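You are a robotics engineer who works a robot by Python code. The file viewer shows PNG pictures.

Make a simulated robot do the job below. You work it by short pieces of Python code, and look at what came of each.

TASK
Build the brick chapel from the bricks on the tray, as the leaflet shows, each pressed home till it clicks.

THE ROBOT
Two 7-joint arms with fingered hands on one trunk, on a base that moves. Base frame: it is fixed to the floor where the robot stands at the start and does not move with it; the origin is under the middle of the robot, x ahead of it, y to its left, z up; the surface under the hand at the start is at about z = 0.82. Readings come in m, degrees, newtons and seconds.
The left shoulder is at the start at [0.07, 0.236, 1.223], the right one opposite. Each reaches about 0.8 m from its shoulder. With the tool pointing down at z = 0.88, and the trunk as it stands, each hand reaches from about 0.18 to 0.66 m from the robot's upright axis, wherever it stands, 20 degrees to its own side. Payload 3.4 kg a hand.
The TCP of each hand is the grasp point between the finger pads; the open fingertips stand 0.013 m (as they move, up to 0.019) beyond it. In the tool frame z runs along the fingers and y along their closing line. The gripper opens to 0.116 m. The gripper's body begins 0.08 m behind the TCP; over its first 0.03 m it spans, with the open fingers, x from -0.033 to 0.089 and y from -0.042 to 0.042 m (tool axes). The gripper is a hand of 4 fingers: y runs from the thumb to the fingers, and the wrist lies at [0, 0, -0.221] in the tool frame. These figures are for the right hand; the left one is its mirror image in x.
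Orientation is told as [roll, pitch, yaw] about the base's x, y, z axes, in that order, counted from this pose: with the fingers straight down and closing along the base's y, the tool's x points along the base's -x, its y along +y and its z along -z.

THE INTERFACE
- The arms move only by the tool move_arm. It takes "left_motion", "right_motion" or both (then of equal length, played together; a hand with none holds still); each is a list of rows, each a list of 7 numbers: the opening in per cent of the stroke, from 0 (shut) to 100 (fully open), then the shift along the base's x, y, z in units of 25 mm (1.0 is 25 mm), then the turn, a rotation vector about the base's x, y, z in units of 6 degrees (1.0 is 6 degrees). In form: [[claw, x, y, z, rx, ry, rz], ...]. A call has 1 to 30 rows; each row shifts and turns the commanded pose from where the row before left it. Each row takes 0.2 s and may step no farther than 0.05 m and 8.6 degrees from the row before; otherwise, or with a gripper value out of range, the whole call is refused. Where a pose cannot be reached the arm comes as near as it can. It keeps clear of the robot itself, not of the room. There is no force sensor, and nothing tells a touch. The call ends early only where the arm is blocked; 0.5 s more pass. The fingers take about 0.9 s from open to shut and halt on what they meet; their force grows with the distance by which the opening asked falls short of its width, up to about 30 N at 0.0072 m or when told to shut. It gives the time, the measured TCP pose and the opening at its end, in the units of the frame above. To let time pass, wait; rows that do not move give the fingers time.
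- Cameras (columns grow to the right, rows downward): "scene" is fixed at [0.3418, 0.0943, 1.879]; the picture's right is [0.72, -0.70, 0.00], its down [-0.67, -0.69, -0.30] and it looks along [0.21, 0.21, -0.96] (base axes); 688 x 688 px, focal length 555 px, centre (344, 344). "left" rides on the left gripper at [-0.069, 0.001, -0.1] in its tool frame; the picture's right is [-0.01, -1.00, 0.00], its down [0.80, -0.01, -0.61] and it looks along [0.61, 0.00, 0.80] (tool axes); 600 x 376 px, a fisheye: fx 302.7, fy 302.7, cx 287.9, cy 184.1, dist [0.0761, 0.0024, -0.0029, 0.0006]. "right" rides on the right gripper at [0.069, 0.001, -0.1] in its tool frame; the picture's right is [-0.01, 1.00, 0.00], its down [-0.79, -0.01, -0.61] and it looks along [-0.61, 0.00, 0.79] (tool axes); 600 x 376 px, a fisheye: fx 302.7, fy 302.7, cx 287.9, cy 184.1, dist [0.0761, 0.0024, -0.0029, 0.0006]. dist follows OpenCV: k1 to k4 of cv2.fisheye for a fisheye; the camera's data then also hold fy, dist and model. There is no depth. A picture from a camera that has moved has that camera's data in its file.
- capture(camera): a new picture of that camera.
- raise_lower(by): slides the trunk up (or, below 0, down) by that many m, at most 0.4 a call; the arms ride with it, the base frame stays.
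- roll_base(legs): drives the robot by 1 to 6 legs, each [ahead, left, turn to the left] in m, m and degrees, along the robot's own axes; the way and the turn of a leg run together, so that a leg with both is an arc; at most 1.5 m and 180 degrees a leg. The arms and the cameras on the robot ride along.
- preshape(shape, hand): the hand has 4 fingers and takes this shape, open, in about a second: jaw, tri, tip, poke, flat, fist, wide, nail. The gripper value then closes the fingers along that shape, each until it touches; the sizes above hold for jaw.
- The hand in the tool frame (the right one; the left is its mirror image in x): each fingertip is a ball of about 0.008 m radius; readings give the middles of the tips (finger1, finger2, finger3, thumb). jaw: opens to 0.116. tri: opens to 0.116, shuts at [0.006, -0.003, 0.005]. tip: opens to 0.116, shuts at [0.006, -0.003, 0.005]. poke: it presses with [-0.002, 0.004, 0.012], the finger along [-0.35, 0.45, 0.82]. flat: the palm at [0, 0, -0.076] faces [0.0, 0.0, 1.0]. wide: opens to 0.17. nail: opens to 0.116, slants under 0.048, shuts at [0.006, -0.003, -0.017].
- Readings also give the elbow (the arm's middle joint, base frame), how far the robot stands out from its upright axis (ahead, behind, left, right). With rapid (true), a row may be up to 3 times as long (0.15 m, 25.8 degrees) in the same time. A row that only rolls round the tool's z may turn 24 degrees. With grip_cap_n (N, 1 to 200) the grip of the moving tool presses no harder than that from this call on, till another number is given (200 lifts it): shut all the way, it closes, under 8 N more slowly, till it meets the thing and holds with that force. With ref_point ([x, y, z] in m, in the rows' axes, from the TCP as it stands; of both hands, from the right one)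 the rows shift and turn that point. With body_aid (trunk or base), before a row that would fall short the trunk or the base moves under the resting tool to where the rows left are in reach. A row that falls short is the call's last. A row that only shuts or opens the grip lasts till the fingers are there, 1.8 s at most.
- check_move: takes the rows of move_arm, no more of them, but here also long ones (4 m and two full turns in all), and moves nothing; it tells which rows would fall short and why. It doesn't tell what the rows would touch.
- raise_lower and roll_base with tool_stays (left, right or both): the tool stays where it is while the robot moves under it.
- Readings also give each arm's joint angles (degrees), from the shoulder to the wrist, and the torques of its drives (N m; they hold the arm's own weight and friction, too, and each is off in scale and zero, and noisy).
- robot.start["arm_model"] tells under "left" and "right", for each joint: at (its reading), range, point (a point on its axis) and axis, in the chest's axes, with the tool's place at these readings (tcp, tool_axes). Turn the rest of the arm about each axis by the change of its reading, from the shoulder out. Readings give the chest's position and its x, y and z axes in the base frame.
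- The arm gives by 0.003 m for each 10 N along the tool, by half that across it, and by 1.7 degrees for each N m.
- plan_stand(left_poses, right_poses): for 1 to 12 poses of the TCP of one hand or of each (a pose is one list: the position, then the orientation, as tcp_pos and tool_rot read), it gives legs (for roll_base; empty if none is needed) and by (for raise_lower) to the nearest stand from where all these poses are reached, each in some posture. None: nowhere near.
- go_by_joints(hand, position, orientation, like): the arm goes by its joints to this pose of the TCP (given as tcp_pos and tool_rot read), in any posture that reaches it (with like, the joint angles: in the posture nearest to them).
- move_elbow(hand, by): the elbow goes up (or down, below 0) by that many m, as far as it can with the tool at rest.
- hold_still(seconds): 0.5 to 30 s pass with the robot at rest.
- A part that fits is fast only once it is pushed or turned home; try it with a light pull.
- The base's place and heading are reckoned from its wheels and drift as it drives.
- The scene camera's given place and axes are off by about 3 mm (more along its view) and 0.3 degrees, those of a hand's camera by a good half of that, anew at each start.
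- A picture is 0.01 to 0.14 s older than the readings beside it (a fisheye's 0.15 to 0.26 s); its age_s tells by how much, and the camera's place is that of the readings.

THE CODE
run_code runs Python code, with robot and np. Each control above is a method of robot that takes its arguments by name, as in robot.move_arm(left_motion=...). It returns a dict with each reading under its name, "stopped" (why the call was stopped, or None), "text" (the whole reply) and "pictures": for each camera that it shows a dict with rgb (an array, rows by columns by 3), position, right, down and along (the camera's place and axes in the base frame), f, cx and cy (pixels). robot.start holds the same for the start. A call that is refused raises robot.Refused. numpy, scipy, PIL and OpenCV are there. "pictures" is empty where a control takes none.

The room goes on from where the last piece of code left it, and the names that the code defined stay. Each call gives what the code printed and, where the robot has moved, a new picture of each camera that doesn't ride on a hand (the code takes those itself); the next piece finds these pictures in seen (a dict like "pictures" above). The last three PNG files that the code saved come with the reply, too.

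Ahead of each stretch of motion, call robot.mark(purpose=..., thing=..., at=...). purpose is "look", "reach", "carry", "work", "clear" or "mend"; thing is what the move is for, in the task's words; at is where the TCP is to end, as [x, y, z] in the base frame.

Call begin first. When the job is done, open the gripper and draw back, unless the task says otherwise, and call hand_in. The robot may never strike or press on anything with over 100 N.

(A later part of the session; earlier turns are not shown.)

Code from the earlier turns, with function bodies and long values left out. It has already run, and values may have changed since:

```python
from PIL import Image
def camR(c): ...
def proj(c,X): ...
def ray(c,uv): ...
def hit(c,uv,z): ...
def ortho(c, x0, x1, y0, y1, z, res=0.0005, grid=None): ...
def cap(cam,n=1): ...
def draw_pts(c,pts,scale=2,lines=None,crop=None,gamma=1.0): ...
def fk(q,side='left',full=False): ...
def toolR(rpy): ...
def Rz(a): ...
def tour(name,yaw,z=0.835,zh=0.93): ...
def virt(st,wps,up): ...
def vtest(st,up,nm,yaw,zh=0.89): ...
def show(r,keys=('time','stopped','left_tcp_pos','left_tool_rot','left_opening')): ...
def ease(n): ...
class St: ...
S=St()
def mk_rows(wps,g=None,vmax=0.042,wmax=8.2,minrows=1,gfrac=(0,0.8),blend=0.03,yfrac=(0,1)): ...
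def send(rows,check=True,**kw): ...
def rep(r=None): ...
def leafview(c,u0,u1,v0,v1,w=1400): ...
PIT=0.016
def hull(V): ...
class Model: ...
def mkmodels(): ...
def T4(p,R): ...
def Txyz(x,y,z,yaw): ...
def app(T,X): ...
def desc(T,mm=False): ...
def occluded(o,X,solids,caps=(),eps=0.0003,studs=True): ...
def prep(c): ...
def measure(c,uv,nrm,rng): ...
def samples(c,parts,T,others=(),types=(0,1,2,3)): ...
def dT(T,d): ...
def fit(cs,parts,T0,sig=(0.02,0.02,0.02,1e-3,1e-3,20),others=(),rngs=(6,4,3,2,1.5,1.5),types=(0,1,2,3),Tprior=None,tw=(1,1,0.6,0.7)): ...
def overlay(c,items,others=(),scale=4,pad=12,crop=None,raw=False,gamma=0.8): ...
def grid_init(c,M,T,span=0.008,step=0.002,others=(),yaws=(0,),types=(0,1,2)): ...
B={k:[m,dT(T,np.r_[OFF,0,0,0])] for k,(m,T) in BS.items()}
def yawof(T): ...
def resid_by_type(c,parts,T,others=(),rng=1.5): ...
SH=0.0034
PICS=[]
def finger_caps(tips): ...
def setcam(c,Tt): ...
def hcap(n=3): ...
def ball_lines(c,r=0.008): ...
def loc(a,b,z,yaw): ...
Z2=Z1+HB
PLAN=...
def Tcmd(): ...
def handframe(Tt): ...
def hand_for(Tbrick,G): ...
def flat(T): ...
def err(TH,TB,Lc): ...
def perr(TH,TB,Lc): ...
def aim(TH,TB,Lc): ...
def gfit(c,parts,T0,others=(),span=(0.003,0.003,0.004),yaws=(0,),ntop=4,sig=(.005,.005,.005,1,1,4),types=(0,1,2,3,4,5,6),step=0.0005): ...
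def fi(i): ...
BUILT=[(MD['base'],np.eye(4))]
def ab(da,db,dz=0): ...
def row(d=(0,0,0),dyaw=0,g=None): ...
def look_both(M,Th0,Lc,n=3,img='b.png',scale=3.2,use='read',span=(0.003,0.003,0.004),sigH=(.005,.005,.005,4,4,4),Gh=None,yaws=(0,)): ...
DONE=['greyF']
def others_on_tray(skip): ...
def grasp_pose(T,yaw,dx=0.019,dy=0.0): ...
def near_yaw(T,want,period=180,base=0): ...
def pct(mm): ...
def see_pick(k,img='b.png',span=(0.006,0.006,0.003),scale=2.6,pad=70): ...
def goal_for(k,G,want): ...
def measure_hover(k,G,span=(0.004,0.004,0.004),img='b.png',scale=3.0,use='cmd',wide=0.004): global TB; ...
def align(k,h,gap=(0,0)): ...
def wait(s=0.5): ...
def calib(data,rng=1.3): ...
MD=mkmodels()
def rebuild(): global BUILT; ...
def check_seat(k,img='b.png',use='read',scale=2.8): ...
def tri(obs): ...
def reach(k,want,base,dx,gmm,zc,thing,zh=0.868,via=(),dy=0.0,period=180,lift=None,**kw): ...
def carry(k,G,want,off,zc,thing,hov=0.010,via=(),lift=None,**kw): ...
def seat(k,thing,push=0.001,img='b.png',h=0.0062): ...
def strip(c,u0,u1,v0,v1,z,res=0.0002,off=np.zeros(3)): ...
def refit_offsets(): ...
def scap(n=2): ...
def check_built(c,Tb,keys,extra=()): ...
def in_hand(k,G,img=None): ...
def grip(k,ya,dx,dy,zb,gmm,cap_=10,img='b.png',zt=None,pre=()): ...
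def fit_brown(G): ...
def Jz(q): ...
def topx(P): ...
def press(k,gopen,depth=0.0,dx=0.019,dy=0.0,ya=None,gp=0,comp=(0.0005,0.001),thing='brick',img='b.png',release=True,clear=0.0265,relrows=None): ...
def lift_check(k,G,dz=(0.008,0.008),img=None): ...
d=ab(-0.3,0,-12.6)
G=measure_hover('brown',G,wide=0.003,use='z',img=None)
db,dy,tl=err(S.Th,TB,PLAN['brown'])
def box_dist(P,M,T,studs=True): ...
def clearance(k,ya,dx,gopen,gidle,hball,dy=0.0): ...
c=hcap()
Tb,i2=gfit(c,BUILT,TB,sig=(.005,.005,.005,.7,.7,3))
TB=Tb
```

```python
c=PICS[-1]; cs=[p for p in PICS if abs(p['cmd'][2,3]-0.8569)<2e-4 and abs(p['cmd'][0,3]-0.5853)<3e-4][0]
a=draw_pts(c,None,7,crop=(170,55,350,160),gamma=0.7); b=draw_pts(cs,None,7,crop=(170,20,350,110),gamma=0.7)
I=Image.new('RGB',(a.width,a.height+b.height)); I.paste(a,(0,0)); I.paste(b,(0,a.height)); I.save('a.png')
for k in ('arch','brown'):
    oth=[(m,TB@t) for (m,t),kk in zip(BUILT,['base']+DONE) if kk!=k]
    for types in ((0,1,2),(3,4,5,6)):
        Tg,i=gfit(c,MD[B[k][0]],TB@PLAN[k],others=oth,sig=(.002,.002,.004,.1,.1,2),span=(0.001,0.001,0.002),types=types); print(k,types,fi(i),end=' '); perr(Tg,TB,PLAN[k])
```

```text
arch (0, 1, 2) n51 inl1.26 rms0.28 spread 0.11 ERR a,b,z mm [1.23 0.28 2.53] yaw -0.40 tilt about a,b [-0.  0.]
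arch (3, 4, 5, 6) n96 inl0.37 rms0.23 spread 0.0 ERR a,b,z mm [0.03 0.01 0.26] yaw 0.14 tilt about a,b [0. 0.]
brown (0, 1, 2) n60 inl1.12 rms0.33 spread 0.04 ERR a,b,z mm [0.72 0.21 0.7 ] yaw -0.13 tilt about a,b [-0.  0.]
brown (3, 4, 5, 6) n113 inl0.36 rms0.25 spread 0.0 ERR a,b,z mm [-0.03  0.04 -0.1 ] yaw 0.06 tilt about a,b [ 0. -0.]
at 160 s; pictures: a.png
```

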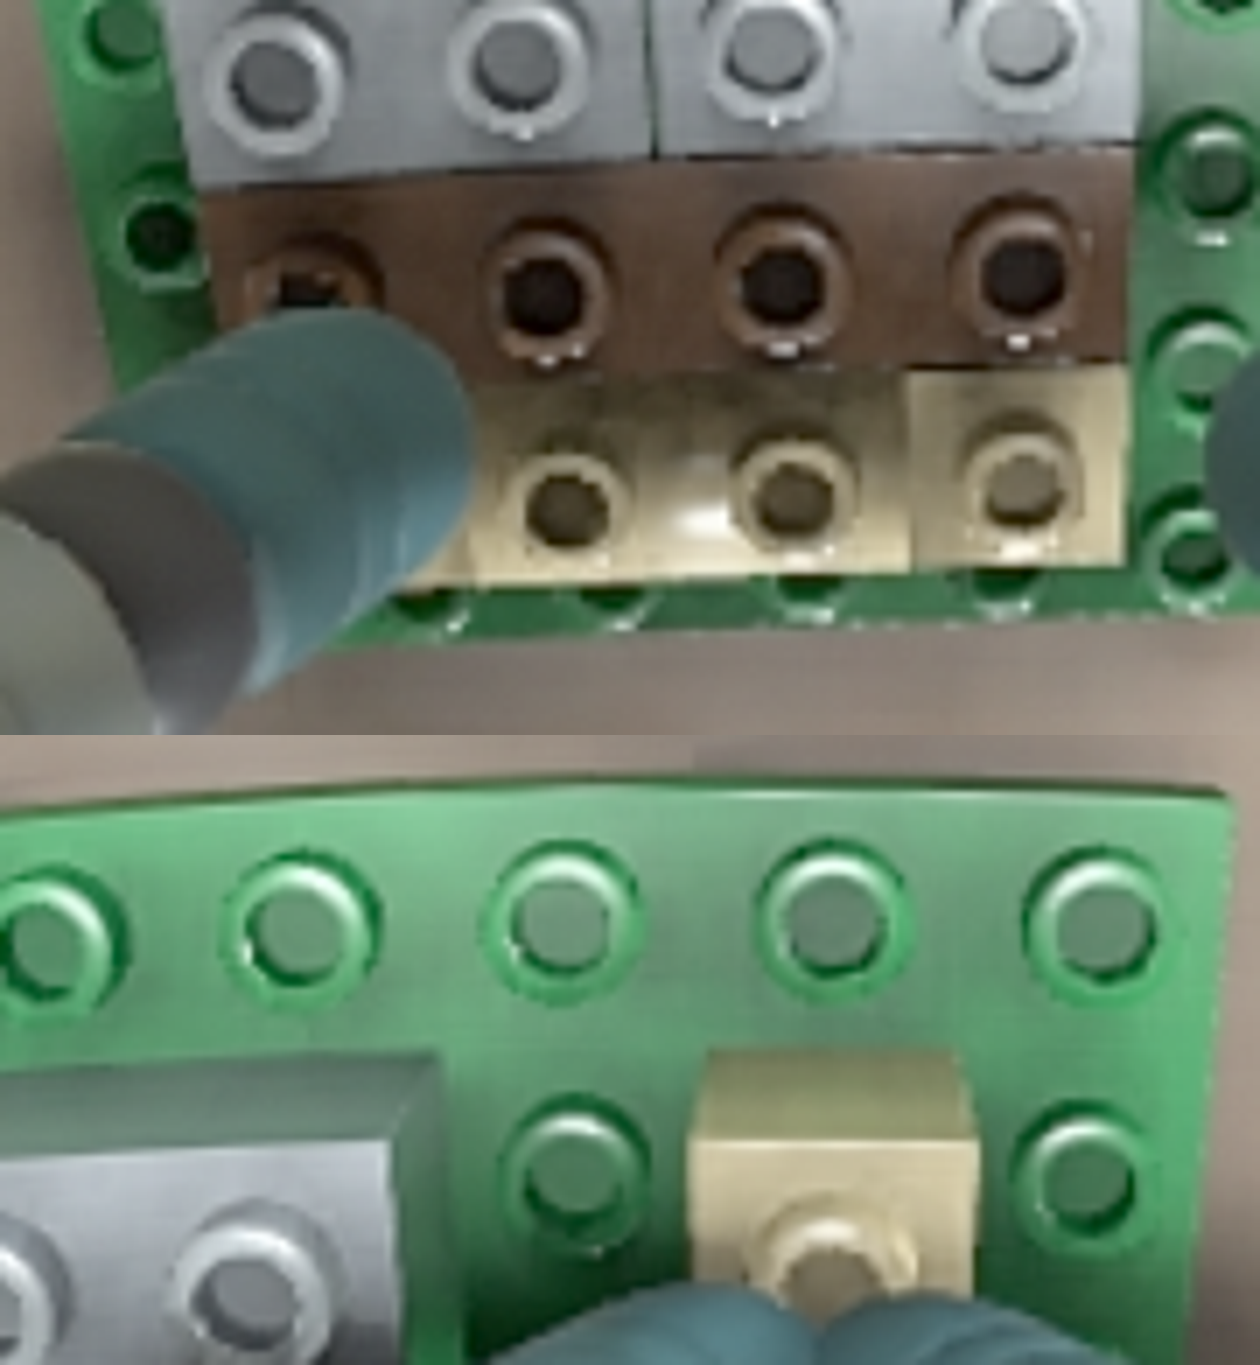

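```python
def check_built(c,Tb,keys,extra=()):
    for k in keys:
        oth=[(m,Tb@t) for (m,t),kk in zip(BUILT,['base']+DONE) if kk!=k]+list(extra); M=MD[B[k][0]]
        Tg,i=gfit(c,M,Tb@PLAN[k],others=oth,sig=(.002,.002,.004,1,1,2),span=(0.001,0.001,0.002),types=(3,4,5,6) if M.studs else (0,1,2))
        if i['n']>40: print(' ',k,fi(i),end=' '); perr(Tg,Tb,PLAN[k])
ya=reach('lb1',-8,0,0.0195,40,0.888,'light blue 2x2 brick',zh=0.866,period=90,gfrac=(0,0.5),yfrac=(0,0.9),pad=110,scale=2)
c=PICS[-1]; Tb,i2=gfit(c,BUILT,TB,sig=(.005,.005,.005,.5,.5,3)); print(desc(Tb),fi(i2))
TBs=TB; TB=Tb; print([clearance('lb1',ya,0.0195,40,8,0.011,dy) for dy in (0,0.0015,-0.0015)]); TB=TBs
```

```text
t 161.7 cmd [0.6035 0.5495 0.866 ] -8.5 meas-cmd mm [-1.7  0.4 -1. ] rot [-0.3, 0.0, -8.6] open 0.0409 chest z 1.2742
  tips [[-18.4, 28.1, 4.4], [19.1, 29.4, 4.8], [19.8, -27.7, 4.9], [-18.2, -28.1, 4.5]] q [69.2, 77.8, -100.9, 105.0, -103.5, 61.2, -67.5]
lb1 [0.6237 0.5452 0.8275] rpy 0.0 -0.1 -8.3 n207 inl0.73 rms0.26 spread 0.01 shift [ 1.  -1.4  1.7]
[0.6420 0.6465 0.8281] rpy 0.4 -0.2 11.2 n885 inl0.62 rms0.25 spread 0.0
[('build', np.float64(0.6)), ('build', np.float64(2.0)), ('build', np.float64(-0.8))]
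at 162 s; pictures: scene, b.png
```

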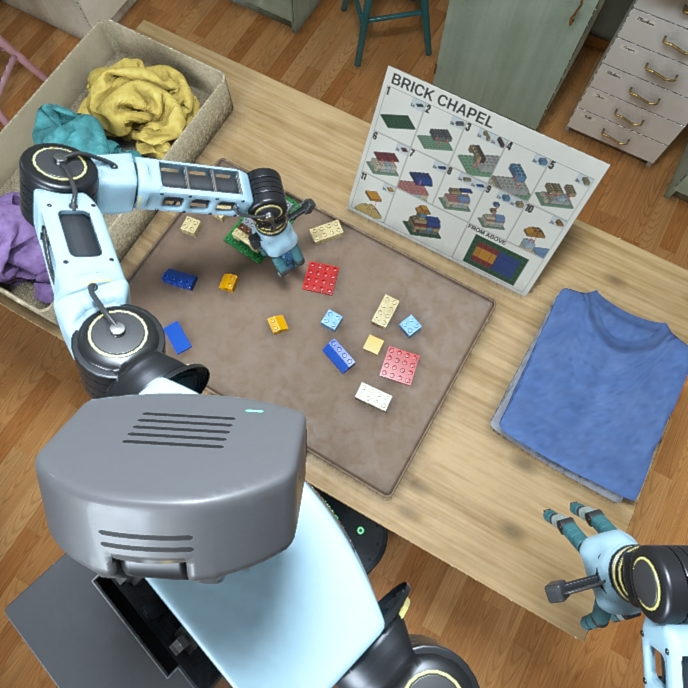

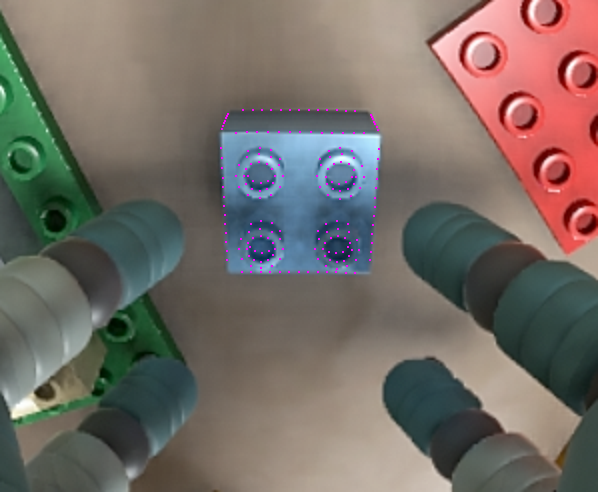

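```python
PLAN.update({'lb1':loc(6,4,Z2,0),'lb2':loc(6,2,Z2,0)})
ZT=0.8262
G=grip('lb1',ya,0.0193,0.001,0.0162,17,cap_=10,img=None,zt=ZT)
robot.mark(purpose='carry',thing='light blue 2x2 brick',at=[0.635,0.661,0.869])
G,held=lift_check('lb1',G)
if held: G=carry('lb1',G,11,(0,0),0.892,'light blue 2x2 brick',hov=0.010,blend=0.012)
```

```text
t 163.8 cmd [0.6045 0.5469 0.8424] -8.3 meas-cmd mm [-0.7  0.5 -1.8] rot [-0.3, 0.0, -8.6] open 0.0192 chest z 1.2737
  tips [[-19.1, 17.8, 4.5], [19.0, 6.6, 1.2], [19.8, -6.5, 0.9], [-18.6, -18.5, 4.2]] q [66.6, 74.8, -101.8, 101.7, -104.6, 57.9, -66.9]
in hand [19.29 0.36 -14.83]mm rpy 0.76 -0.23 -0.22 n206 inl0.63 rms0.26 spread 0.0
t 165.0 cmd [0.6045 0.5469 0.8584] -8.3 meas-cmd mm [-0.6 -0.  -3.3] rot [-0.3, 0.1, -8.6] open 0.018 chest z 1.2737
  tips [[-18.5, 18.9, 4.3], [18.6, 9.7, 2.9], [18.8, -9.4, 2.5], [-17.8, -18.6, 5.2]] q [67.9, 76.5, -100.7, 103.9, -104.0, 60.2, -66.9]
lb1 [0.6235 0.5446 0.8434] rpy 0.8 -0.2 -8.7 n205 inl0.63 rms0.25 spread 0.0 | in hand [19.15 0.41 -15.01]mm rpy 0.82 -0.16 -0.40 HELD
t 166.8 cmd [0.6368 0.6606 0.8786] 11.5 meas-cmd mm [-1.1  1.4  0.1] rot [-0.1, 0.1, 11.4] open 0.0169 chest z 1.2737
  tips [[-18.6, 17.3, 5.2], [19.3, 9.6, 1.5], [19.9, -7.0, 2.6], [-17.8, -18.6, 5.2]] q [68.0, 77.7, -95.3, 83.1, -91.5, 62.9, -72.5]
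held [19.30 0.31 -14.89]mm rpy 0.43 -0.28 -0.19 n206 inl0.64 rms0.22 spread 0.0
base [0.6424 0.6455 0.8264] rpy 0.5 -0.2 11.0 n919 inl0.56 rms0.28 spread 0.02
ERR a,b,z mm [ 0.79  0.65 11.54] yaw 0.29 tilt about a,b [-0.1 -0.1]
at 167 s; pictures: scene, b.png
```

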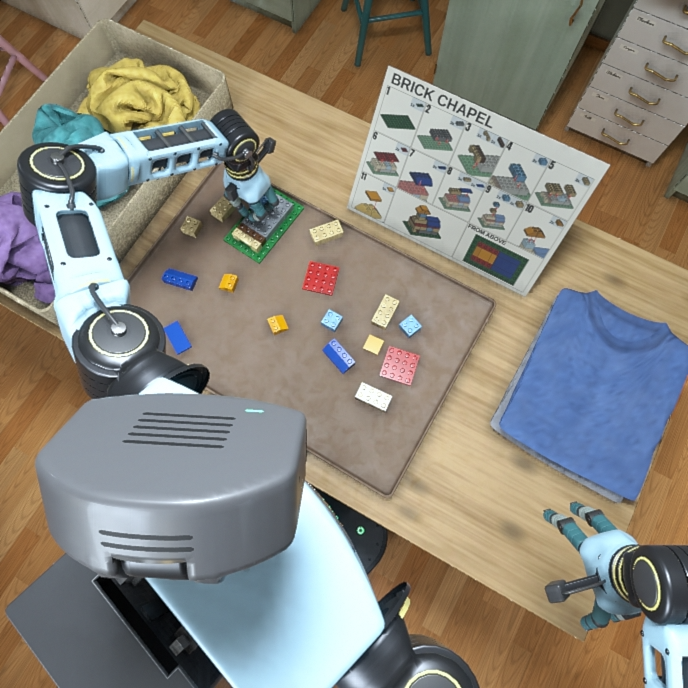

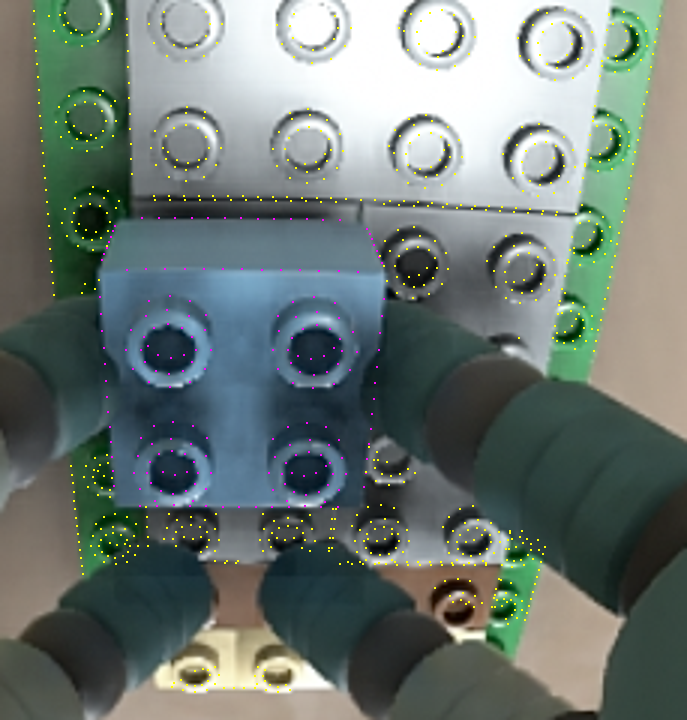

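```python
def check_seat(k,img='b.png',use='read',scale=2.8):
    M=MD[B[k][0]]; c=hcap(); setcam(c,T4(c['read'][:3,3],S.R)); home=flat(TB)@PLAN[k]
    Tb,i2=gfit(c,BUILT,TB,others=[(M,home)],sig=(.005,.005,.005,1.5,1.5,3),span=(0.005,0.005,0.003),yaws=(-1,0,1))
    # one free number: the height above home
    out=[]
    for h in np.arange(-0.001,0.0051,0.0005):
        T_,i_=fit(c,M,Tb@T4([0,0,h],np.eye(3))@PLAN[k],sig=(1e-4,1e-4,1e-5,1e-2,1e-2,0.1),rngs=(1.2,),others=[(m,Tb@t) for m,t in BUILT]); out.append((round(h*1000,1),round(i_['inl'],2)))
    best=max(out,key=lambda a:a[1]); print('base',desc(Tb),fi(i2),'| height scan best',best,[o[1] for o in out])
    if img: overlay(c,[(M,Tb@PLAN[k]),(BUILT,Tb)],scale=scale,pad=10,gamma=0.65).save(img)
    S.h=best[0]; return Tb
if seat('lb1','light blue 2x2 brick',img=None,push=0.0015):
    Tb=press('lb1',41,depth=-0.001,dx=0.019,thing='light blue 2x2 brick')
```

```text
t 168.3 cmd [0.6361 0.66   0.8686] 11.2 meas-cmd mm [-1.4 -1.8  1.3] rot [0.0, -0.1, 11.0] open 0.0178 chest z 1.2747
  tips [[-18.8, 19.3, 4.8], [19.3, 9.6, 1.5], [19.9, -7.0, 2.6], [-18.3, -18.4, 4.1]] q [67.1, 77.0, -95.6, 82.6, -91.8, 61.4, -72.6]
held [19.20 0.86 -13.81]mm rpy 0.78 -0.47 -0.07 n206 inl0.58 rms0.27 spread 0.01
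base [0.6430 0.6470 0.8261] rpy 0.4 0.0 11.2 n875 inl0.56 rms0.28 spread 0.0
ERR a,b,z mm [-0.98 -0.87  4.29] yaw -0.05 tilt about a,b [ 0.4 -0.5]
NOT ALIGNED
at 168 s; pictures: scene
```

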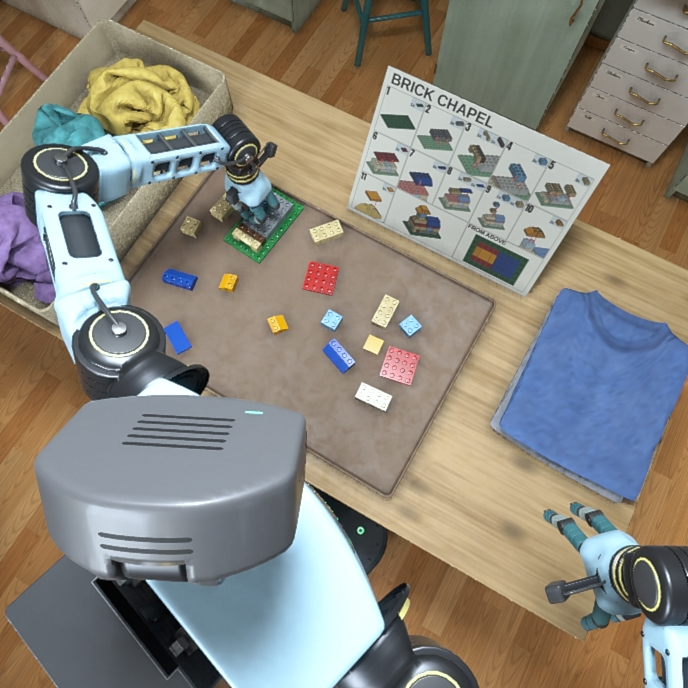

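```python
def nudge(k,img=None,up=0.0015):
    db,dy,tl=err(S.Th,TB,PLAN[k]); d=Rz(yawof(TB))@np.r_[-db[:2],0]
    send([row(d*0.3+[0,0,up],-dy/2),row(d*0.7+[0,0,0.0005],-dy/2),row(),row((0,0,-up-0.0005)),row()]); rep()
    measure_hover(k,S.G,wide=0.003,use='z',img=img)
    db,dy,tl=err(S.Th,TB,PLAN[k]); ok=np.hypot(db[0],db[1])<0.0010 and abs(dy)<1.2 and db[2]<0.0046 and np.abs(tl).max()<3.5
    print('aligned' if ok else 'NOT ALIGNED'); return ok
if nudge('lb1'):
    Tb=press('lb1',41,depth=-0.001,dx=0.019,thing='light blue 2x2 brick')
```

```text
t 169.9 cmd [0.6369 0.6611 0.8686] 11.3 meas-cmd mm [-1.7  0.6  1.4] rot [-0.1, 0.0, 11.0] open 0.0184 chest z 1.2746
  tips [[-18.2, 18.1, 4.9], [18.9, 10.1, 3.1], [19.0, -7.9, 2.1], [-18.3, -18.4, 4.1]] q [67.0, 76.8, -95.5, 82.1, -91.5, 61.5, -73.0]
held [19.04 0.39 -13.85]mm rpy 0.62 0.34 -0.18 n205 inl0.54 rms0.28 spread 0.0
base [0.6429 0.6464 0.8270] rpy 0.4 -0.0 11.2 n869 inl0.56 rms0.28 spread 0.01
ERR a,b,z mm [0.06 0.18 3.4 ] yaw -0.15 tilt about a,b [0.2 0.4]
aligned
t 175.4 cmd [0.6373 0.6625 0.8768] 11.3 meas-cmd mm [-2.2 -0.6  8.5] rot [0.2, -1.0, 11.2] open 0.0007 chest z 1.2732
  tips [[-19.5, 7.2, 2.8], [18.7, 5.9, 1.1], [19.6, -6.3, 1.1], [-17.9, -3.1, 4.1]] q [67.5, 78.2, -94.0, 83.7, -92.3, 63.0, -72.4]
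base [0.6407 0.6465 0.8251] rpy 0.2 0.5 11.1 n906 inl0.53 rms0.28 spread 0.0 | height scan best (np.float64(0.0), 0.7) [0.58, 0.65, 0.7, 0.67, 0.48, 0.4, 0.34, 0.33, 0.28, 0.3, 0.33, 0.28, 0.25]
at 175 s; pictures: scene, b.png
```

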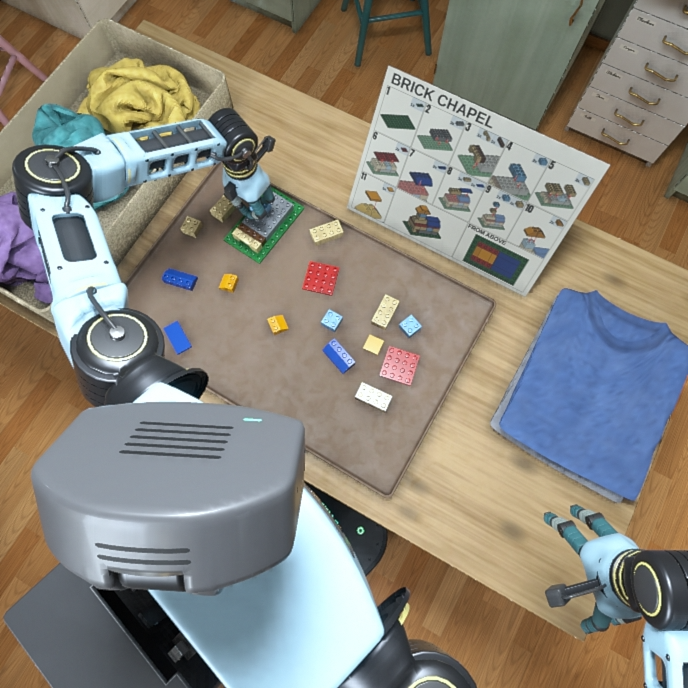

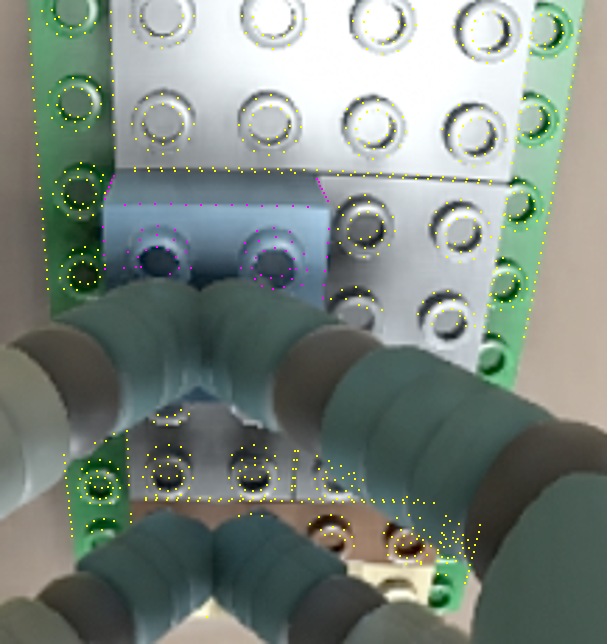

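```python
DONE.append('lb1'); rebuild(); TB=Txyz(0.6420,0.6463,0.8262,11.1)
def see_also(keys,c=None):
    c=c or PICS[-1]
    for j in keys:
        m,T=B[j]; T1,info=gfit(c,MD[m],T,span=(0.005,0.005,0.002),yaws=(-1.5,0,1.5),sig=(.01,.01,.003,.3,.3,5),step=0.0006)
        print('  ',j,desc(T1),fi(info),((T1-T)[:3,3]*1000).round(1))
        if info['inl']>0.5 and info['n']>50: B[j][1]=T1
ya=reach('lb2',106,0,0.0185,40,0.895,'light blue 2x2 brick',zh=0.866,period=90,lift=0.908,pad=110,scale=2)
see_also(['sl1'])
print([(dx,dy,clearance('lb2',ya,dx,40,0,0.011,dy)) for dx in (0.0193,0.0175) for dy in (0,0.0015,-0.0015)])
```

```text
t 179.1 cmd [0.5945 0.3688 0.866 ] 105.7 meas-cmd mm [ 0.5  0.4 -0.3] rot [-0.1, -0.2, 105.6] open 0.0393 chest z 1.2721
  tips [[-19.7, 27.1, 5.4], [19.2, 28.4, 4.7], [18.2, -27.2, 4.7], [-18.1, -27.5, 5.5]] q [65.7, 55.9, -97.5, 114.5, -115.1, 71.5, 79.4]
lb2 [0.5875 0.3874 0.8254] rpy -0.1 0.0 16.0 n207 inl0.70 rms0.22 spread 0.0 shift [-2.1  0.8 -0.4]
   sl1 [0.5466 0.3253 0.8260] rpy 0.0 -0.0 -93.6 n91 inl0.54 rms0.29 spread 0.4 [-0.7  0.5  0.2]
[(0.0193, 0, ('sl1', np.float64(-0.6))), (0.0193, 0.0015, ('sl1', np.float64(0.8))), (0.0193, -0.0015, ('sl1', np.float64(-2.0))), (0.0175, 0, ('sl1', np.float64(-1.2))), (0.0175, 0.0015, ('sl1', np.float64(0.2))), (0.0175, -0.0015, ('sl1', np.float64(-2.6)))]
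at 179 s; pictures: scene, b.png
```

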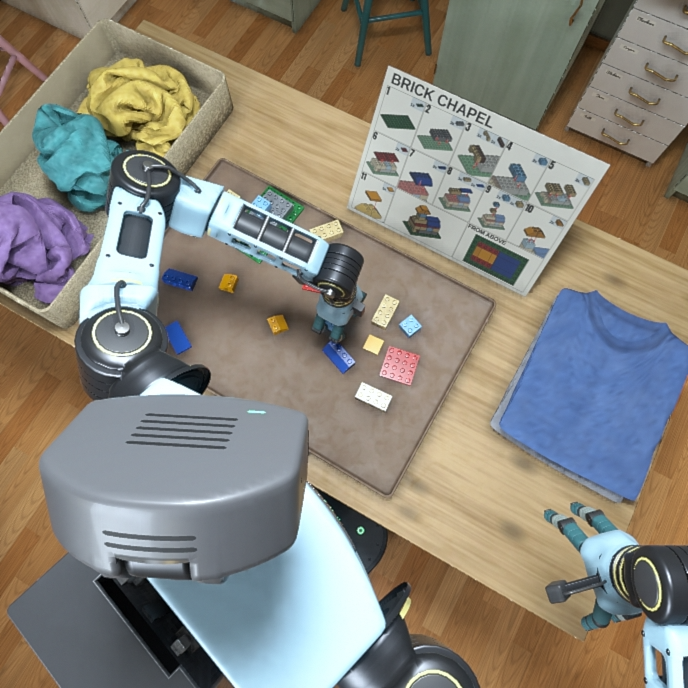

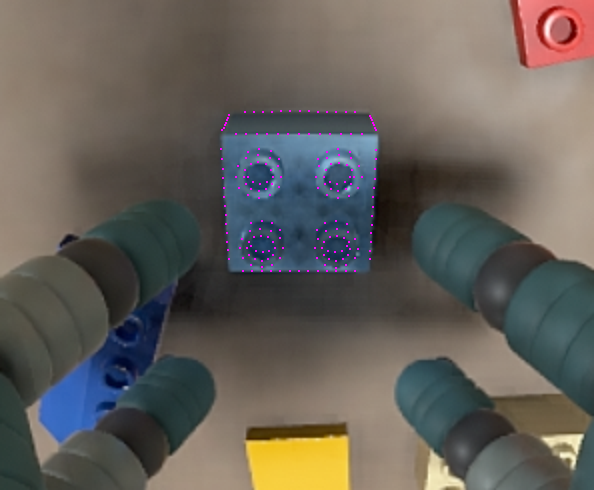

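```python
PLAN['lb3']=loc(6,2,Z2,0)
def clearance(k,ya,dx,gopen,gidle,hball,dy=0.0):
    T=B[k][1]; p=grasp_pose(T,ya,dx,dy); p[2]=ZT; P=[]; sl=0.30 if gopen>55 else 0.45
    for x in (0.019,-0.019):
        lo=gopen if abs(x-dx)<0.01 or abs(dx)<0.008 else gidle
        for y in np.linspace(gopen/2+8,lo/2+8,6)/1000:
            for sg in (1,-1):
                for up in (0,0.005,0.010,0.015): P.append(p+Rz(ya)@[x,sg*(y+sl*up),hball+up])
    P=np.array(P); out={}
    for j,(m,Tj) in B.items():
        if j==k or j in DONE or j=='base': continue
        out[j]=box_dist(P,MD[m],Tj).min()-0.008
    out['build']=min(box_dist(P,m,TB@t).min() for m,t in BUILT)-0.008
    uv=P@Rz(15.2); e=np.min(np.abs([uv[:,0]-0.4305,uv[:,0]-0.873,uv[:,1]+0.051,uv[:,1]-0.626]),0); out['rim']=np.hypot(e,P[:,2]-ZT-0.0062).min()-0.0103
    j=min(out,key=out.get); return j,float(round(out[j]*1000,1))
print(clearance('lb3',174,0.0193,40,0,0.011))
ya=reach('lb3',174,0,0.0193,40,0.878,'light blue 2x2 brick',zh=0.866,period=90,gfrac=(0,0.5),yfrac=(0.05,1),blend=0.012,img=None)
see_also(['tanC','red2']); print(clearance('lb3',ya,0.0193,40,0,0.011))
if clearance('lb3',ya,0.0193,40,0,0.011)[1]>1:
    G=grip('lb3',ya,0.0193,0.0,0.0165,17,cap_=10,img=None,zt=ZT)
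    robot.mark(purpose='carry',thing='light blue 2x2 brick',at=[0.664,0.615,0.869])
    G,held=lift_check('lb3',G)
    if held: G=carry('lb3',G,101,(0,-5),0.897,'light blue 2x2 brick',hov=0.011,blend=0.015,lift=0.89,wide=0.005)
```

```text
('tanC', 2.3)
t 181.7 cmd [0.711  0.2663 0.866 ] 174.2 meas-cmd mm [-0.9 -0.8 -0.1] rot [0.2, 0.0, 174.0] open 0.0395 chest z 1.2724
  tips [[-19.7, 27.1, 5.4], [19.2, 28.4, 4.7], [18.2, -27.2, 4.7], [-18.1, -27.5, 5.5]] q [64.5, 25.5, -87.2, 79.0, -111.3, 77.4, 139.2]
lb3 [0.6901 0.2687 0.8277] rpy -0.0 0.0 -5.2 n207 inl0.68 rms0.25 spread 0.0 shift [-1.7  0.4  1.9]
   tanC [0.6761 0.3242 0.8273] rpy -0.0 0.1 18.6 n297 inl0.58 rms0.23 spread 0.0 [-2.2 -0.1  1.5]
   red2 [0.6189 0.2269 0.8263] rpy -0.0 -0.0 27.2 n83 inl0.75 rms0.21 spread 0.06 [-1.3 -1.2  0.5]
('tanC', 1.6)
t 184.5 cmd [0.7093 0.2669 0.8427] 174.8 meas-cmd mm [-1.9 -1.7 -1.3] rot [0.0, -0.1, 174.3] open 0.0242 chest z 1.2724
  tips [[-19.0, 22.0, 5.0], [18.9, 6.1, -0.2], [18.6, -6.8, -0.4], [-17.9, -21.6, 4.2]] q [62.3, 24.3, -88.1, 75.9, -112.6, 74.9, 138.7]
in hand [19.14 0.52 -13.89]mm rpy 1.04 -0.04 179.81 n205 inl0.60 rms0.27 spread 0.01
t 185.4 cmd [0.7093 0.2669 0.8587] 174.8 meas-cmd mm [ 0.2  1.1 -2. ] rot [0.0, -0.1, 174.3] open 0.0242 chest z 1.2724
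  tips [[-19.0, 22.0, 5.0], [18.9, 6.1, -0.2], [18.6, -6.8, -0.4], [-17.9, -21.6, 4.2]] q [63.6, 25.5, -87.4, 78.5, -111.9, 76.8, 139.5]
lb3 [0.6903 0.2682 0.8445] rpy 1.2 0.5 -5.0 n205 inl0.63 rms0.27 spread 0.01 | in hand [19.11 0.42 -14.16]mm rpy 1.24 0.52 -179.81 HELD
t 189.3 cmd [0.6658 0.6101 0.877 ] 100.9 meas-cmd mm [-1.8  0.2 -2.5] rot [0.3, -0.2, 100.8] open 0.0242 chest z 1.2724
  tips [[-19.0, 22.0, 5.0], [18.9, 6.1, -0.2], [18.6, -6.8, -0.4], [-17.9, -21.6, 4.2]] q [65.4, 70.8, -90.3, 83.9, -95.9, 66.0, 25.2]
held [19.19 0.55 -14.14]mm rpy 0.67 0.45 179.82 n206 inl0.64 rms0.27 spread 0.0
base [0.6392 0.6484 0.8288] rpy 0.2 -0.1 11.1 n979 inl0.58 rms0.29 spread 0.01
ERR a,b,z mm [ 2.24 -7.39  8.5 ] yaw -0.39 tilt about a,b [ 0.3 -0.6]
at 189 s; pictures: scene, b.png
```

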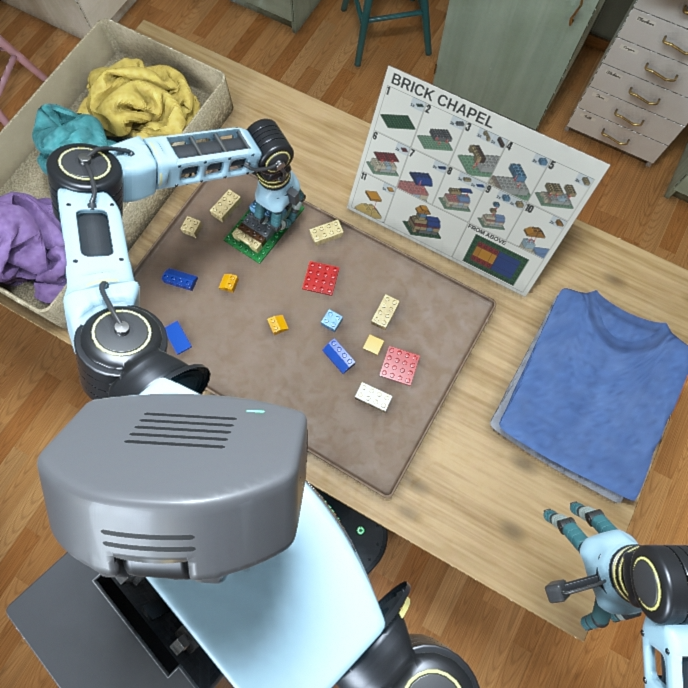

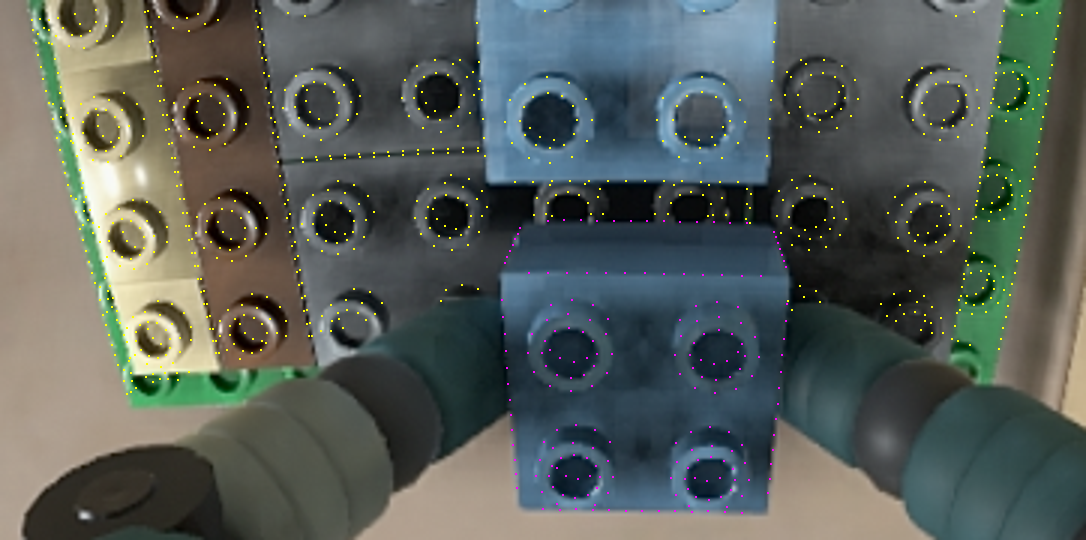

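```python
def place(k,thing,push=0.0015,**kw):
    ok=seat(k,thing,img=None,push=push)
    for it in range(2):
        if ok: break
        db,dy,tl=err(S.Th,TB,PLAN[k])
        if np.hypot(db[0],db[1])>0.003 or db[2]>0.007 or np.abs(tl).max()>5: break
        ok=nudge(k)
    if not ok:
        overlay(S.c,[(MD[B[k][0]],S.Th),(BUILT,TB)],scale=3,pad=10).save('b.png'); print('stopped before pressing'); return None
    return press(k,thing=thing,**kw)
Tb=place('lb3','light blue 2x2 brick',gopen=41,depth=-0.001,dx=0.019)
```

```text
t 190.7 cmd [0.6623 0.617  0.87  ] 101.3 meas-cmd mm [-1.5 -0.9 -1.3] rot [0.0, 0.3, 101.2] open 0.0242 chest z 1.2724
  tips [[-18.6, 20.9, 4.5], [18.9, 6.1, -0.2], [18.6, -6.8, -0.4], [-17.9, -21.6, 4.2]] q [64.5, 71.5, -90.3, 83.2, -95.2, 64.6, 24.2]
held [19.41 0.29 -13.93]mm rpy 0.61 1.16 179.83 n205 inl0.55 rms0.30 spread 0.1
base [0.6394 0.6485 0.8256] rpy 0.6 0.1 11.0 n1035 inl0.57 rms0.29 spread 0.01
ERR a,b,z mm [0.05 0.39 3.76] yaw 0.16 tilt about a,b [ 0.5 -0.7]
aligned
t 195.9 cmd [0.6623 0.6182 0.8754] 101.3 meas-cmd mm [-1.8 -3.5  9.4] rot [-0.2, -0.6, 101.4] open 0.0 chest z 1.2726
  tips [[-18.6, 6.2, 3.2], [19.4, 4.1, 3.8], [19.0, -6.5, 3.9], [-18.2, -4.0, 4.0]] q [65.3, 72.2, -89.1, 84.3, -96.0, 66.9, 24.9]
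base [0.6384 0.6460 0.8247] rpy -0.1 0.3 10.9 n1145 inl0.54 rms0.29 spread 0.01 | height scan best (np.float64(0.5), 0.62) [0.36, 0.53, 0.6, 0.62, 0.56, 0.37, 0.26, 0.22, 0.23, 0.24, 0.22, 0.25, 0.2]
at 196 s; pictures: scene, b.png
```

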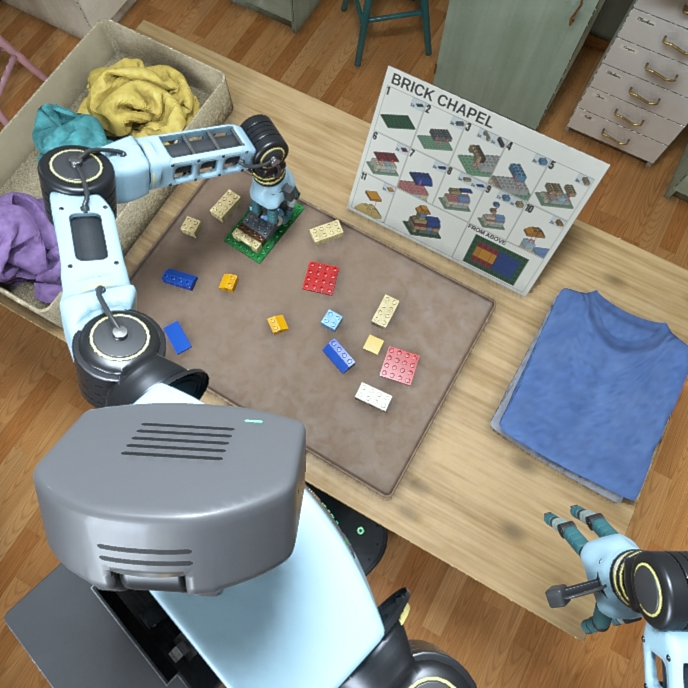

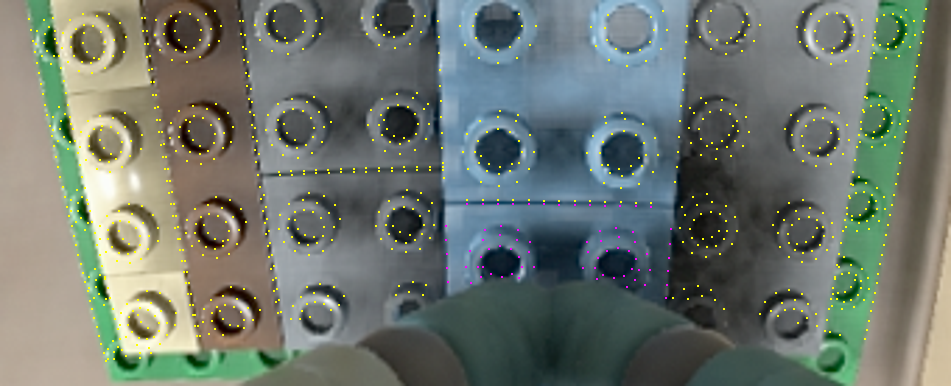

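```python
DONE.append('lb3'); rebuild(); TB=Txyz(0.6400,0.6465,0.8262,11.0)
for k in ('tanA','tanB','tanC','tanD'):
    y=yawof(B[k][1]); print(k,desc(B[k][1]))
    print('   pinch',[(round(y+a),clearance(k,y+a,0.0193,73,20,0.012)) for a in (90,-90)],' width',[(round(y+a),clearance(k,y+a,0.0,41,41,0.012)) for a in (0,180)])
```

```text
tanA [0.7192 0.5356 0.8258] rpy 0.0 0.0 -23.2
   pinch [(67, ('rim', -3.3)), (-113, ('rim', -4.5))]  width [(-23, ('rim', -2.0)), (157, ('rim', -2.0))]
tanB [0.6111 0.7336 0.8258] rpy 0.0 0.0 9.4
   pinch [(99, ('build', -4.2)), (-81, ('tan22', 11.0))]  width [(9, ('build', 5.4)), (189, ('build', 5.4))]
tanC [0.6761 0.3242 0.8273] rpy -0.0 0.1 18.6
   pinch [(109, ('otile', 1.8)), (-71, ('otile', 1.8))]  width [(19, ('otile', 25.4)), (199, ('otile', 25.4))]
tanD [0.5372 0.2190 0.8258] rpy 0.0 0.0 -70.1
   pinch [(20, ('sl1', 22.8)), (-160, ('red2', 0.7))]  width [(-70, ('red2', 9.4)), (110, ('red2', 9.4))]
at 196 s; pictures: none, as the robot has not moved
```

```python
PLAN.update({'tanC':loc(8,3,Z2,90),'tanD':loc(4,3,Z2,90),'tanB':loc(2,3,Z2,90)})
def fetch(k,want,base,dx,gopen,gclose,zb,thing,zc,lift,also=(),period=180,minclear=0.5,cap_=10,dy=0.0,gidle=20,at=None,**kw):
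    ya=reach(k,want,base,dx,gopen,zc,thing,zh=kw.pop('zh',0.866),period=period,lift=lift,img=None,dy=dy,**kw)
    see_also(also); cl=clearance(k,ya,dx,gopen,gidle,zb-0.0045,dy); print('clearance',cl)
    if cl[1]<minclear: overlay(PICS[-1],[(MD[B[k][0]],B[k][1])],scale=2,pad=130).save('b.png'); return None
    G=grip(k,ya,dx,dy,zb,gclose,cap_=cap_,img=None,zt=ZT)
    robot.mark(purpose='carry',thing=thing,at=((TB@PLAN[k])[:3,3]+[0,0,0.017]).round(4).tolist())
    G,held=lift_check(k,G)
    if not held: overlay(PICS[-1],[(MD[B[k][0]],handframe(Tcmd())@G)],scale=2,pad=130).save('b.png'); return None
    return G
G=fetch('tanC',109,90,0.0193,72,50,0.017,'tan 2x4 brick',0.895,0.908,also=['otile'],dy=0.001)
if G is not None: G=carry('tanC',G,191,(5,0),0.90,'tan 2x4 brick',hov=0.0115,blend=0.015,lift=0.89,wide=0.005)
```

```text
t 199.7 cmd [0.6832 0.3063 0.866 ] 108.6 meas-cmd mm [-1.9 -1.5 -1.7] rot [-0.3, 0.1, 108.5] open 0.0738 chest z 1.2723
  tips [[-19.0, 43.8, 5.5], [18.8, 44.3, 4.6], [18.9, -43.3, 5.5], [-18.9, -44.1, 4.8]] q [66.1, 35.8, -91.6, 90.8, -110.4, 74.8, 76.5]
tanC [0.6778 0.3268 0.8284] rpy -0.0 0.1 18.5 n380 inl0.61 rms0.25 spread 0.0 shift [1.7 2.5 1. ]
   otile [0.6137 0.2962 0.8286] rpy -0.0 0.0 19.8 n45 inl1.14 rms0.20 spread 0.0 [-0.7  1.8  2.8]
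clearance ('otile', 5.3)
t 201.9 cmd [0.6849 0.3088 0.8432] 108.5 meas-cmd mm [ 0.1 -0.4 -1.9] rot [-0.3, 0.1, 108.5] open 0.0491 chest z 1.2723
  tips [[-19.1, 37.1, 4.9], [18.4, 18.4, 1.6], [18.7, -18.2, 2.4], [-19.6, -36.7, 4.0]] q [64.1, 34.6, -92.3, 87.2, -111.6, 72.2, 75.0]
in hand [18.32 0.10 -14.55]mm rpy 0.30 -0.25 -90.18 n377 inl0.53 rms0.27 spread 0.0
t 203.1 cmd [0.6849 0.3088 0.8592] 108.5 meas-cmd mm [-1.6 -1.1 -1.1] rot [-0.3, 0.1, 108.5] open 0.0511 chest z 1.2723
  tips [[-19.0, 38.0, 5.3], [18.2, 23.6, 3.1], [19.0, -22.7, 3.2], [-19.6, -36.7, 4.0]] q [65.4, 35.8, -91.6, 89.7, -110.8, 74.1, 75.8]
tanC [0.6786 0.3261 0.8449] rpy 0.4 -0.2 18.3 n377 inl0.51 rms0.27 spread 0.0 | in hand [18.43 0.41 -14.35]mm rpy 0.37 -0.21 -90.19 HELD
t 207.1 cmd [0.71   0.6606 0.8776] 191.2 meas-cmd mm [-0.1  0.2 -1.2] rot [0.1, -0.2, -169.1] open 0.0527 chest z 1.2728
  tips [[-19.0, 38.0, 5.3], [18.3, 26.9, 4.2], [19.5, -27.1, 4.4], [-19.1, -37.7, 4.7]] q [61.2, 61.2, -79.4, 60.7, -94.7, 70.4, 100.0]
held [18.38 0.51 -14.90]mm rpy 0.65 0.18 -90.20 n377 inl0.58 rms0.26 spread 0.0
base [0.6380 0.6441 0.8274] rpy -0.1 -0.2 11.3 n403 inl0.60 rms0.31 spread 0.02
ERR a,b,z mm [7.56 1.57 9.6 ] yaw -0.33 tilt about a,b [-0.1  0.8]
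at 207 s; pictures: scene, b.png
```

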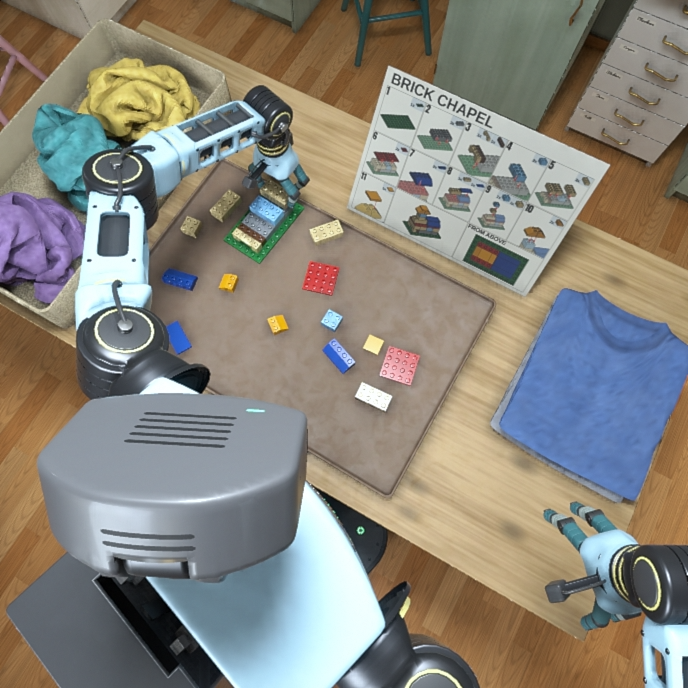

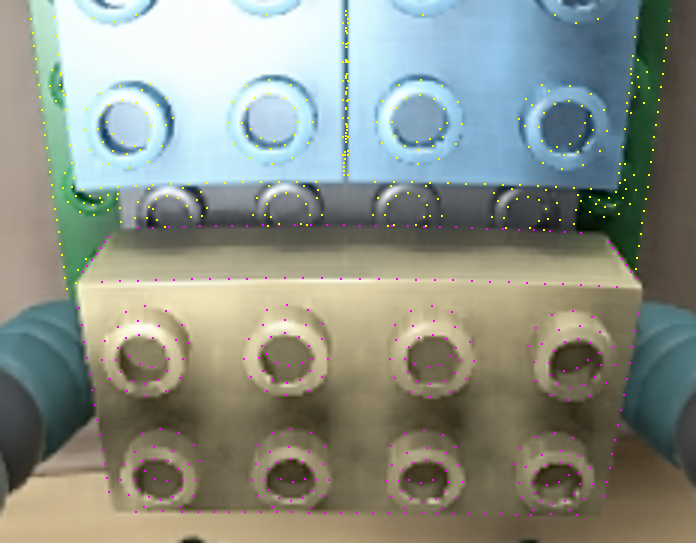

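```python
Tb=place('tanC','tan 2x4 brick',gopen=72,depth=0.001,dx=0.019)
```

```text
t 208.9 cmd [0.7029 0.6577 0.8695] 191.5 meas-cmd mm [-0.2 -1.3 -0.3] rot [0.0, -0.2, -168.8] open 0.0518 chest z 1.2728
  tips [[-19.2, 36.9, 4.8], [18.8, 24.8, 3.3], [19.5, -25.3, 3.8], [-19.1, -37.4, 4.9]] q [60.0, 62.3, -79.6, 62.7, -94.8, 69.3, 101.3]
held [18.19 0.32 -14.24]mm rpy -0.24 0.22 -90.19 n380 inl0.53 rms0.26 spread 0.0
base [0.6380 0.6444 0.8258] rpy -0.1 -0.0 11.3 n444 inl0.71 rms0.27 spread 0.0
ERR a,b,z mm [ 0.1  -0.1   3.52] yaw 0.02 tilt about a,b [-0.2 -0.2]
aligned
t 216.4 cmd [0.7042 0.6586 0.8736] 191.5 meas-cmd mm [ 0.  -6.3 11.2] rot [0.2, -0.6, -168.8] open 0.0001 chest z 1.2718
  tips [[-19.4, 4.8, 1.6], [18.7, 5.1, 5.0], [19.1, -4.3, 4.5], [-19.0, -4.5, 4.2]] q [63.6, 62.6, -82.6, 62.8, -92.9, 70.7, 101.2]
base [0.6388 0.6428 0.8253] rpy 0.0 -0.4 11.0 n441 inl0.64 rms0.27 spread 0.01 | height scan best (np.float64(0.0), 0.47) [0.43, 0.44, 0.47, 0.39, 0.29, 0.24, 0.14, 0.11, 0.15, 0.19, 0.17, 0.16, 0.15]
at 216 s; pictures: scene, b.png
```

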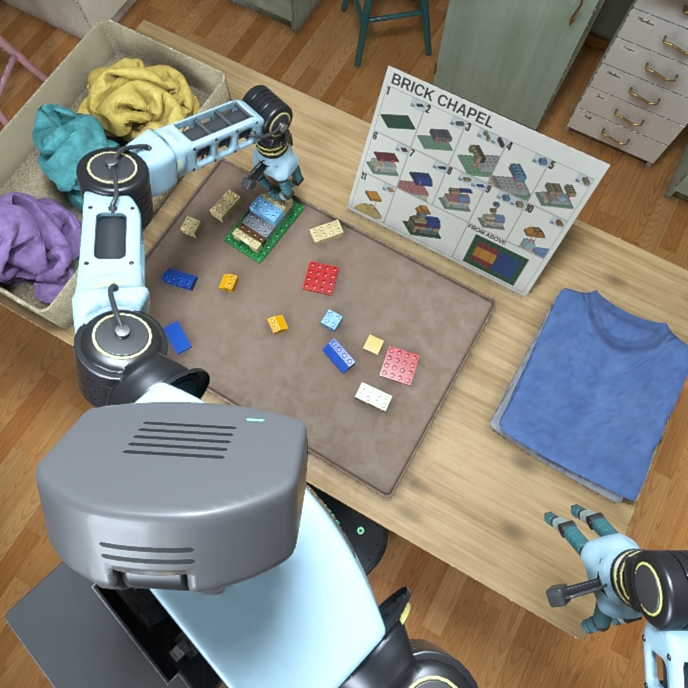

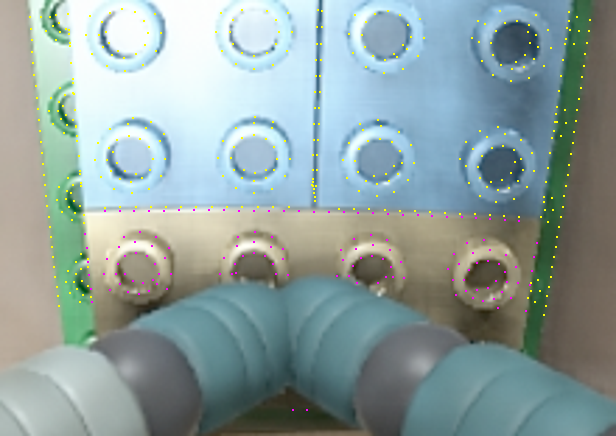

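```python
DONE.append('tanC'); rebuild(); TB=Txyz(0.6415,0.6450,0.8265,11.0)
def fetch(k,want,base,dx,gopen,gclose,zb,thing,zc,lift,also=(),period=180,minclear=0.5,cap_=10,dy=0.0,gidle=20,at=None,**kw):
    ya=reach(k,want,base,dx,gopen,zc,thing,zh=kw.pop('zh',0.866),period=period,lift=lift,img=None,dy=dy,**kw)
    see_also(also); cl=clearance(k,ya,dx,gopen,gidle,zb-0.0045,dy); print('clearance',cl)
    if cl[1]<minclear: overlay(PICS[-1],[(MD[B[k][0]],B[k][1])],scale=2,pad=130).save('b.png'); return None
    G=grip(k,ya,dx,dy,zb,gclose,cap_=cap_,img=None)
    robot.mark(purpose='carry',thing=thing,at=((TB@PLAN[k])[:3,3]+[0,0,0.017]).round(4).tolist())
    G,held=lift_check(k,G)
    if not held: overlay(PICS[-1],[(MD[B[k][0]],handframe(Tcmd())@G)],scale=2,pad=130).save('b.png'); return None
    return G
G=fetch('tanD',20,90,0.0193,73,50,0.016,'tan 2x4 brick',0.895,0.91,yfrac=(0.12,0.97))
if G is not None: G=carry('tanD',G,11,(-5,0),0.902,'tan 2x4 brick',hov=0.0115,blend=0.015,lift=0.89,wide=0.005)
```

```text
t 222.8 cmd [0.519  0.2125 0.866 ] 19.9 meas-cmd mm [-0.7 -1.5 -1.8] rot [0.1, 0.2, 19.8] open 0.0722 chest z 1.2734
  tips [[-19.2, 44.0, 5.0], [19.2, 43.6, 5.3], [18.8, -43.5, 4.0], [-18.8, -44.8, 4.6]] q [65.3, 28.7, -103.3, 116.5, -121.1, 78.5, 23.4]
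tanD [0.5403 0.2192 0.8271] rpy -0.1 -0.0 -69.6 n381 inl0.69 rms0.21 spread 0.0 shift [3.1 0.2 1.3]
clearance ('sl1', 22.0)
t 225.0 cmd [0.5222 0.2125 0.8431] 20.4 meas-cmd mm [-0.8 -2.  -2. ] rot [0.1, 0.2, 20.2] open 0.0563 chest z 1.2734
  tips [[-19.2, 37.8, 4.5], [19.1, 32.1, 4.7], [19.4, -32.2, 4.3], [-18.7, -38.3, 5.6]] q [63.1, 27.7, -104.6, 112.5, -123.3, 75.8, 22.5]
in hand [18.90 -0.19 -14.87]mm rpy 0.04 0.03 -90.09 n380 inl0.62 rms0.25 spread 0.0
t 226.2 cmd [0.5222 0.2125 0.8591] 20.4 meas-cmd mm [ 0.8 -1.9 -1.6] rot [0.1, 0.2, 20.2] open 0.0495 chest z 1.2734
  tips [[-19.2, 37.8, 4.5], [19.2, 20.8, 2.8], [18.8, -21.3, 2.0], [-18.9, -36.6, 4.6]] q [64.6, 28.4, -103.4, 114.8, -121.7, 77.6, 22.9]
tanD [0.5398 0.2195 0.8446] rpy 0.6 0.2 -69.6 n377 inl0.64 rms0.22 spread 0.0 | in hand [19.01 0.37 -14.55]mm rpy 0.57 0.25 -90.02 HELD
t 231.1 cmd [0.6023 0.637  0.8782] 11.0 meas-cmd mm [-1.8 -1.2 -0.3] rot [0.0, 0.2, 10.8] open 0.0493 chest z 1.2726
  tips [[-18.6, 37.7, 4.9], [19.1, 18.6, 2.2], [19.0, -19.0, 2.3], [-18.6, -36.3, 4.4]] q [69.6, 84.0, -98.9, 95.8, -95.6, 61.3, -65.7]
held [19.16 0.18 -14.73]mm rpy 0.77 0.22 -90.08 n377 inl0.57 rms0.27 spread 0.0
base [0.6435 0.6466 0.8266] rpy 0.3 -0.1 11.1 n618 inl0.70 rms0.29 spread 0.01
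ERR a,b,z mm [-7.01 -1.18 11.27] yaw -0.13 tilt about a,b [-0.1 -0.6]
at 231 s; pictures: scene, b.png
```

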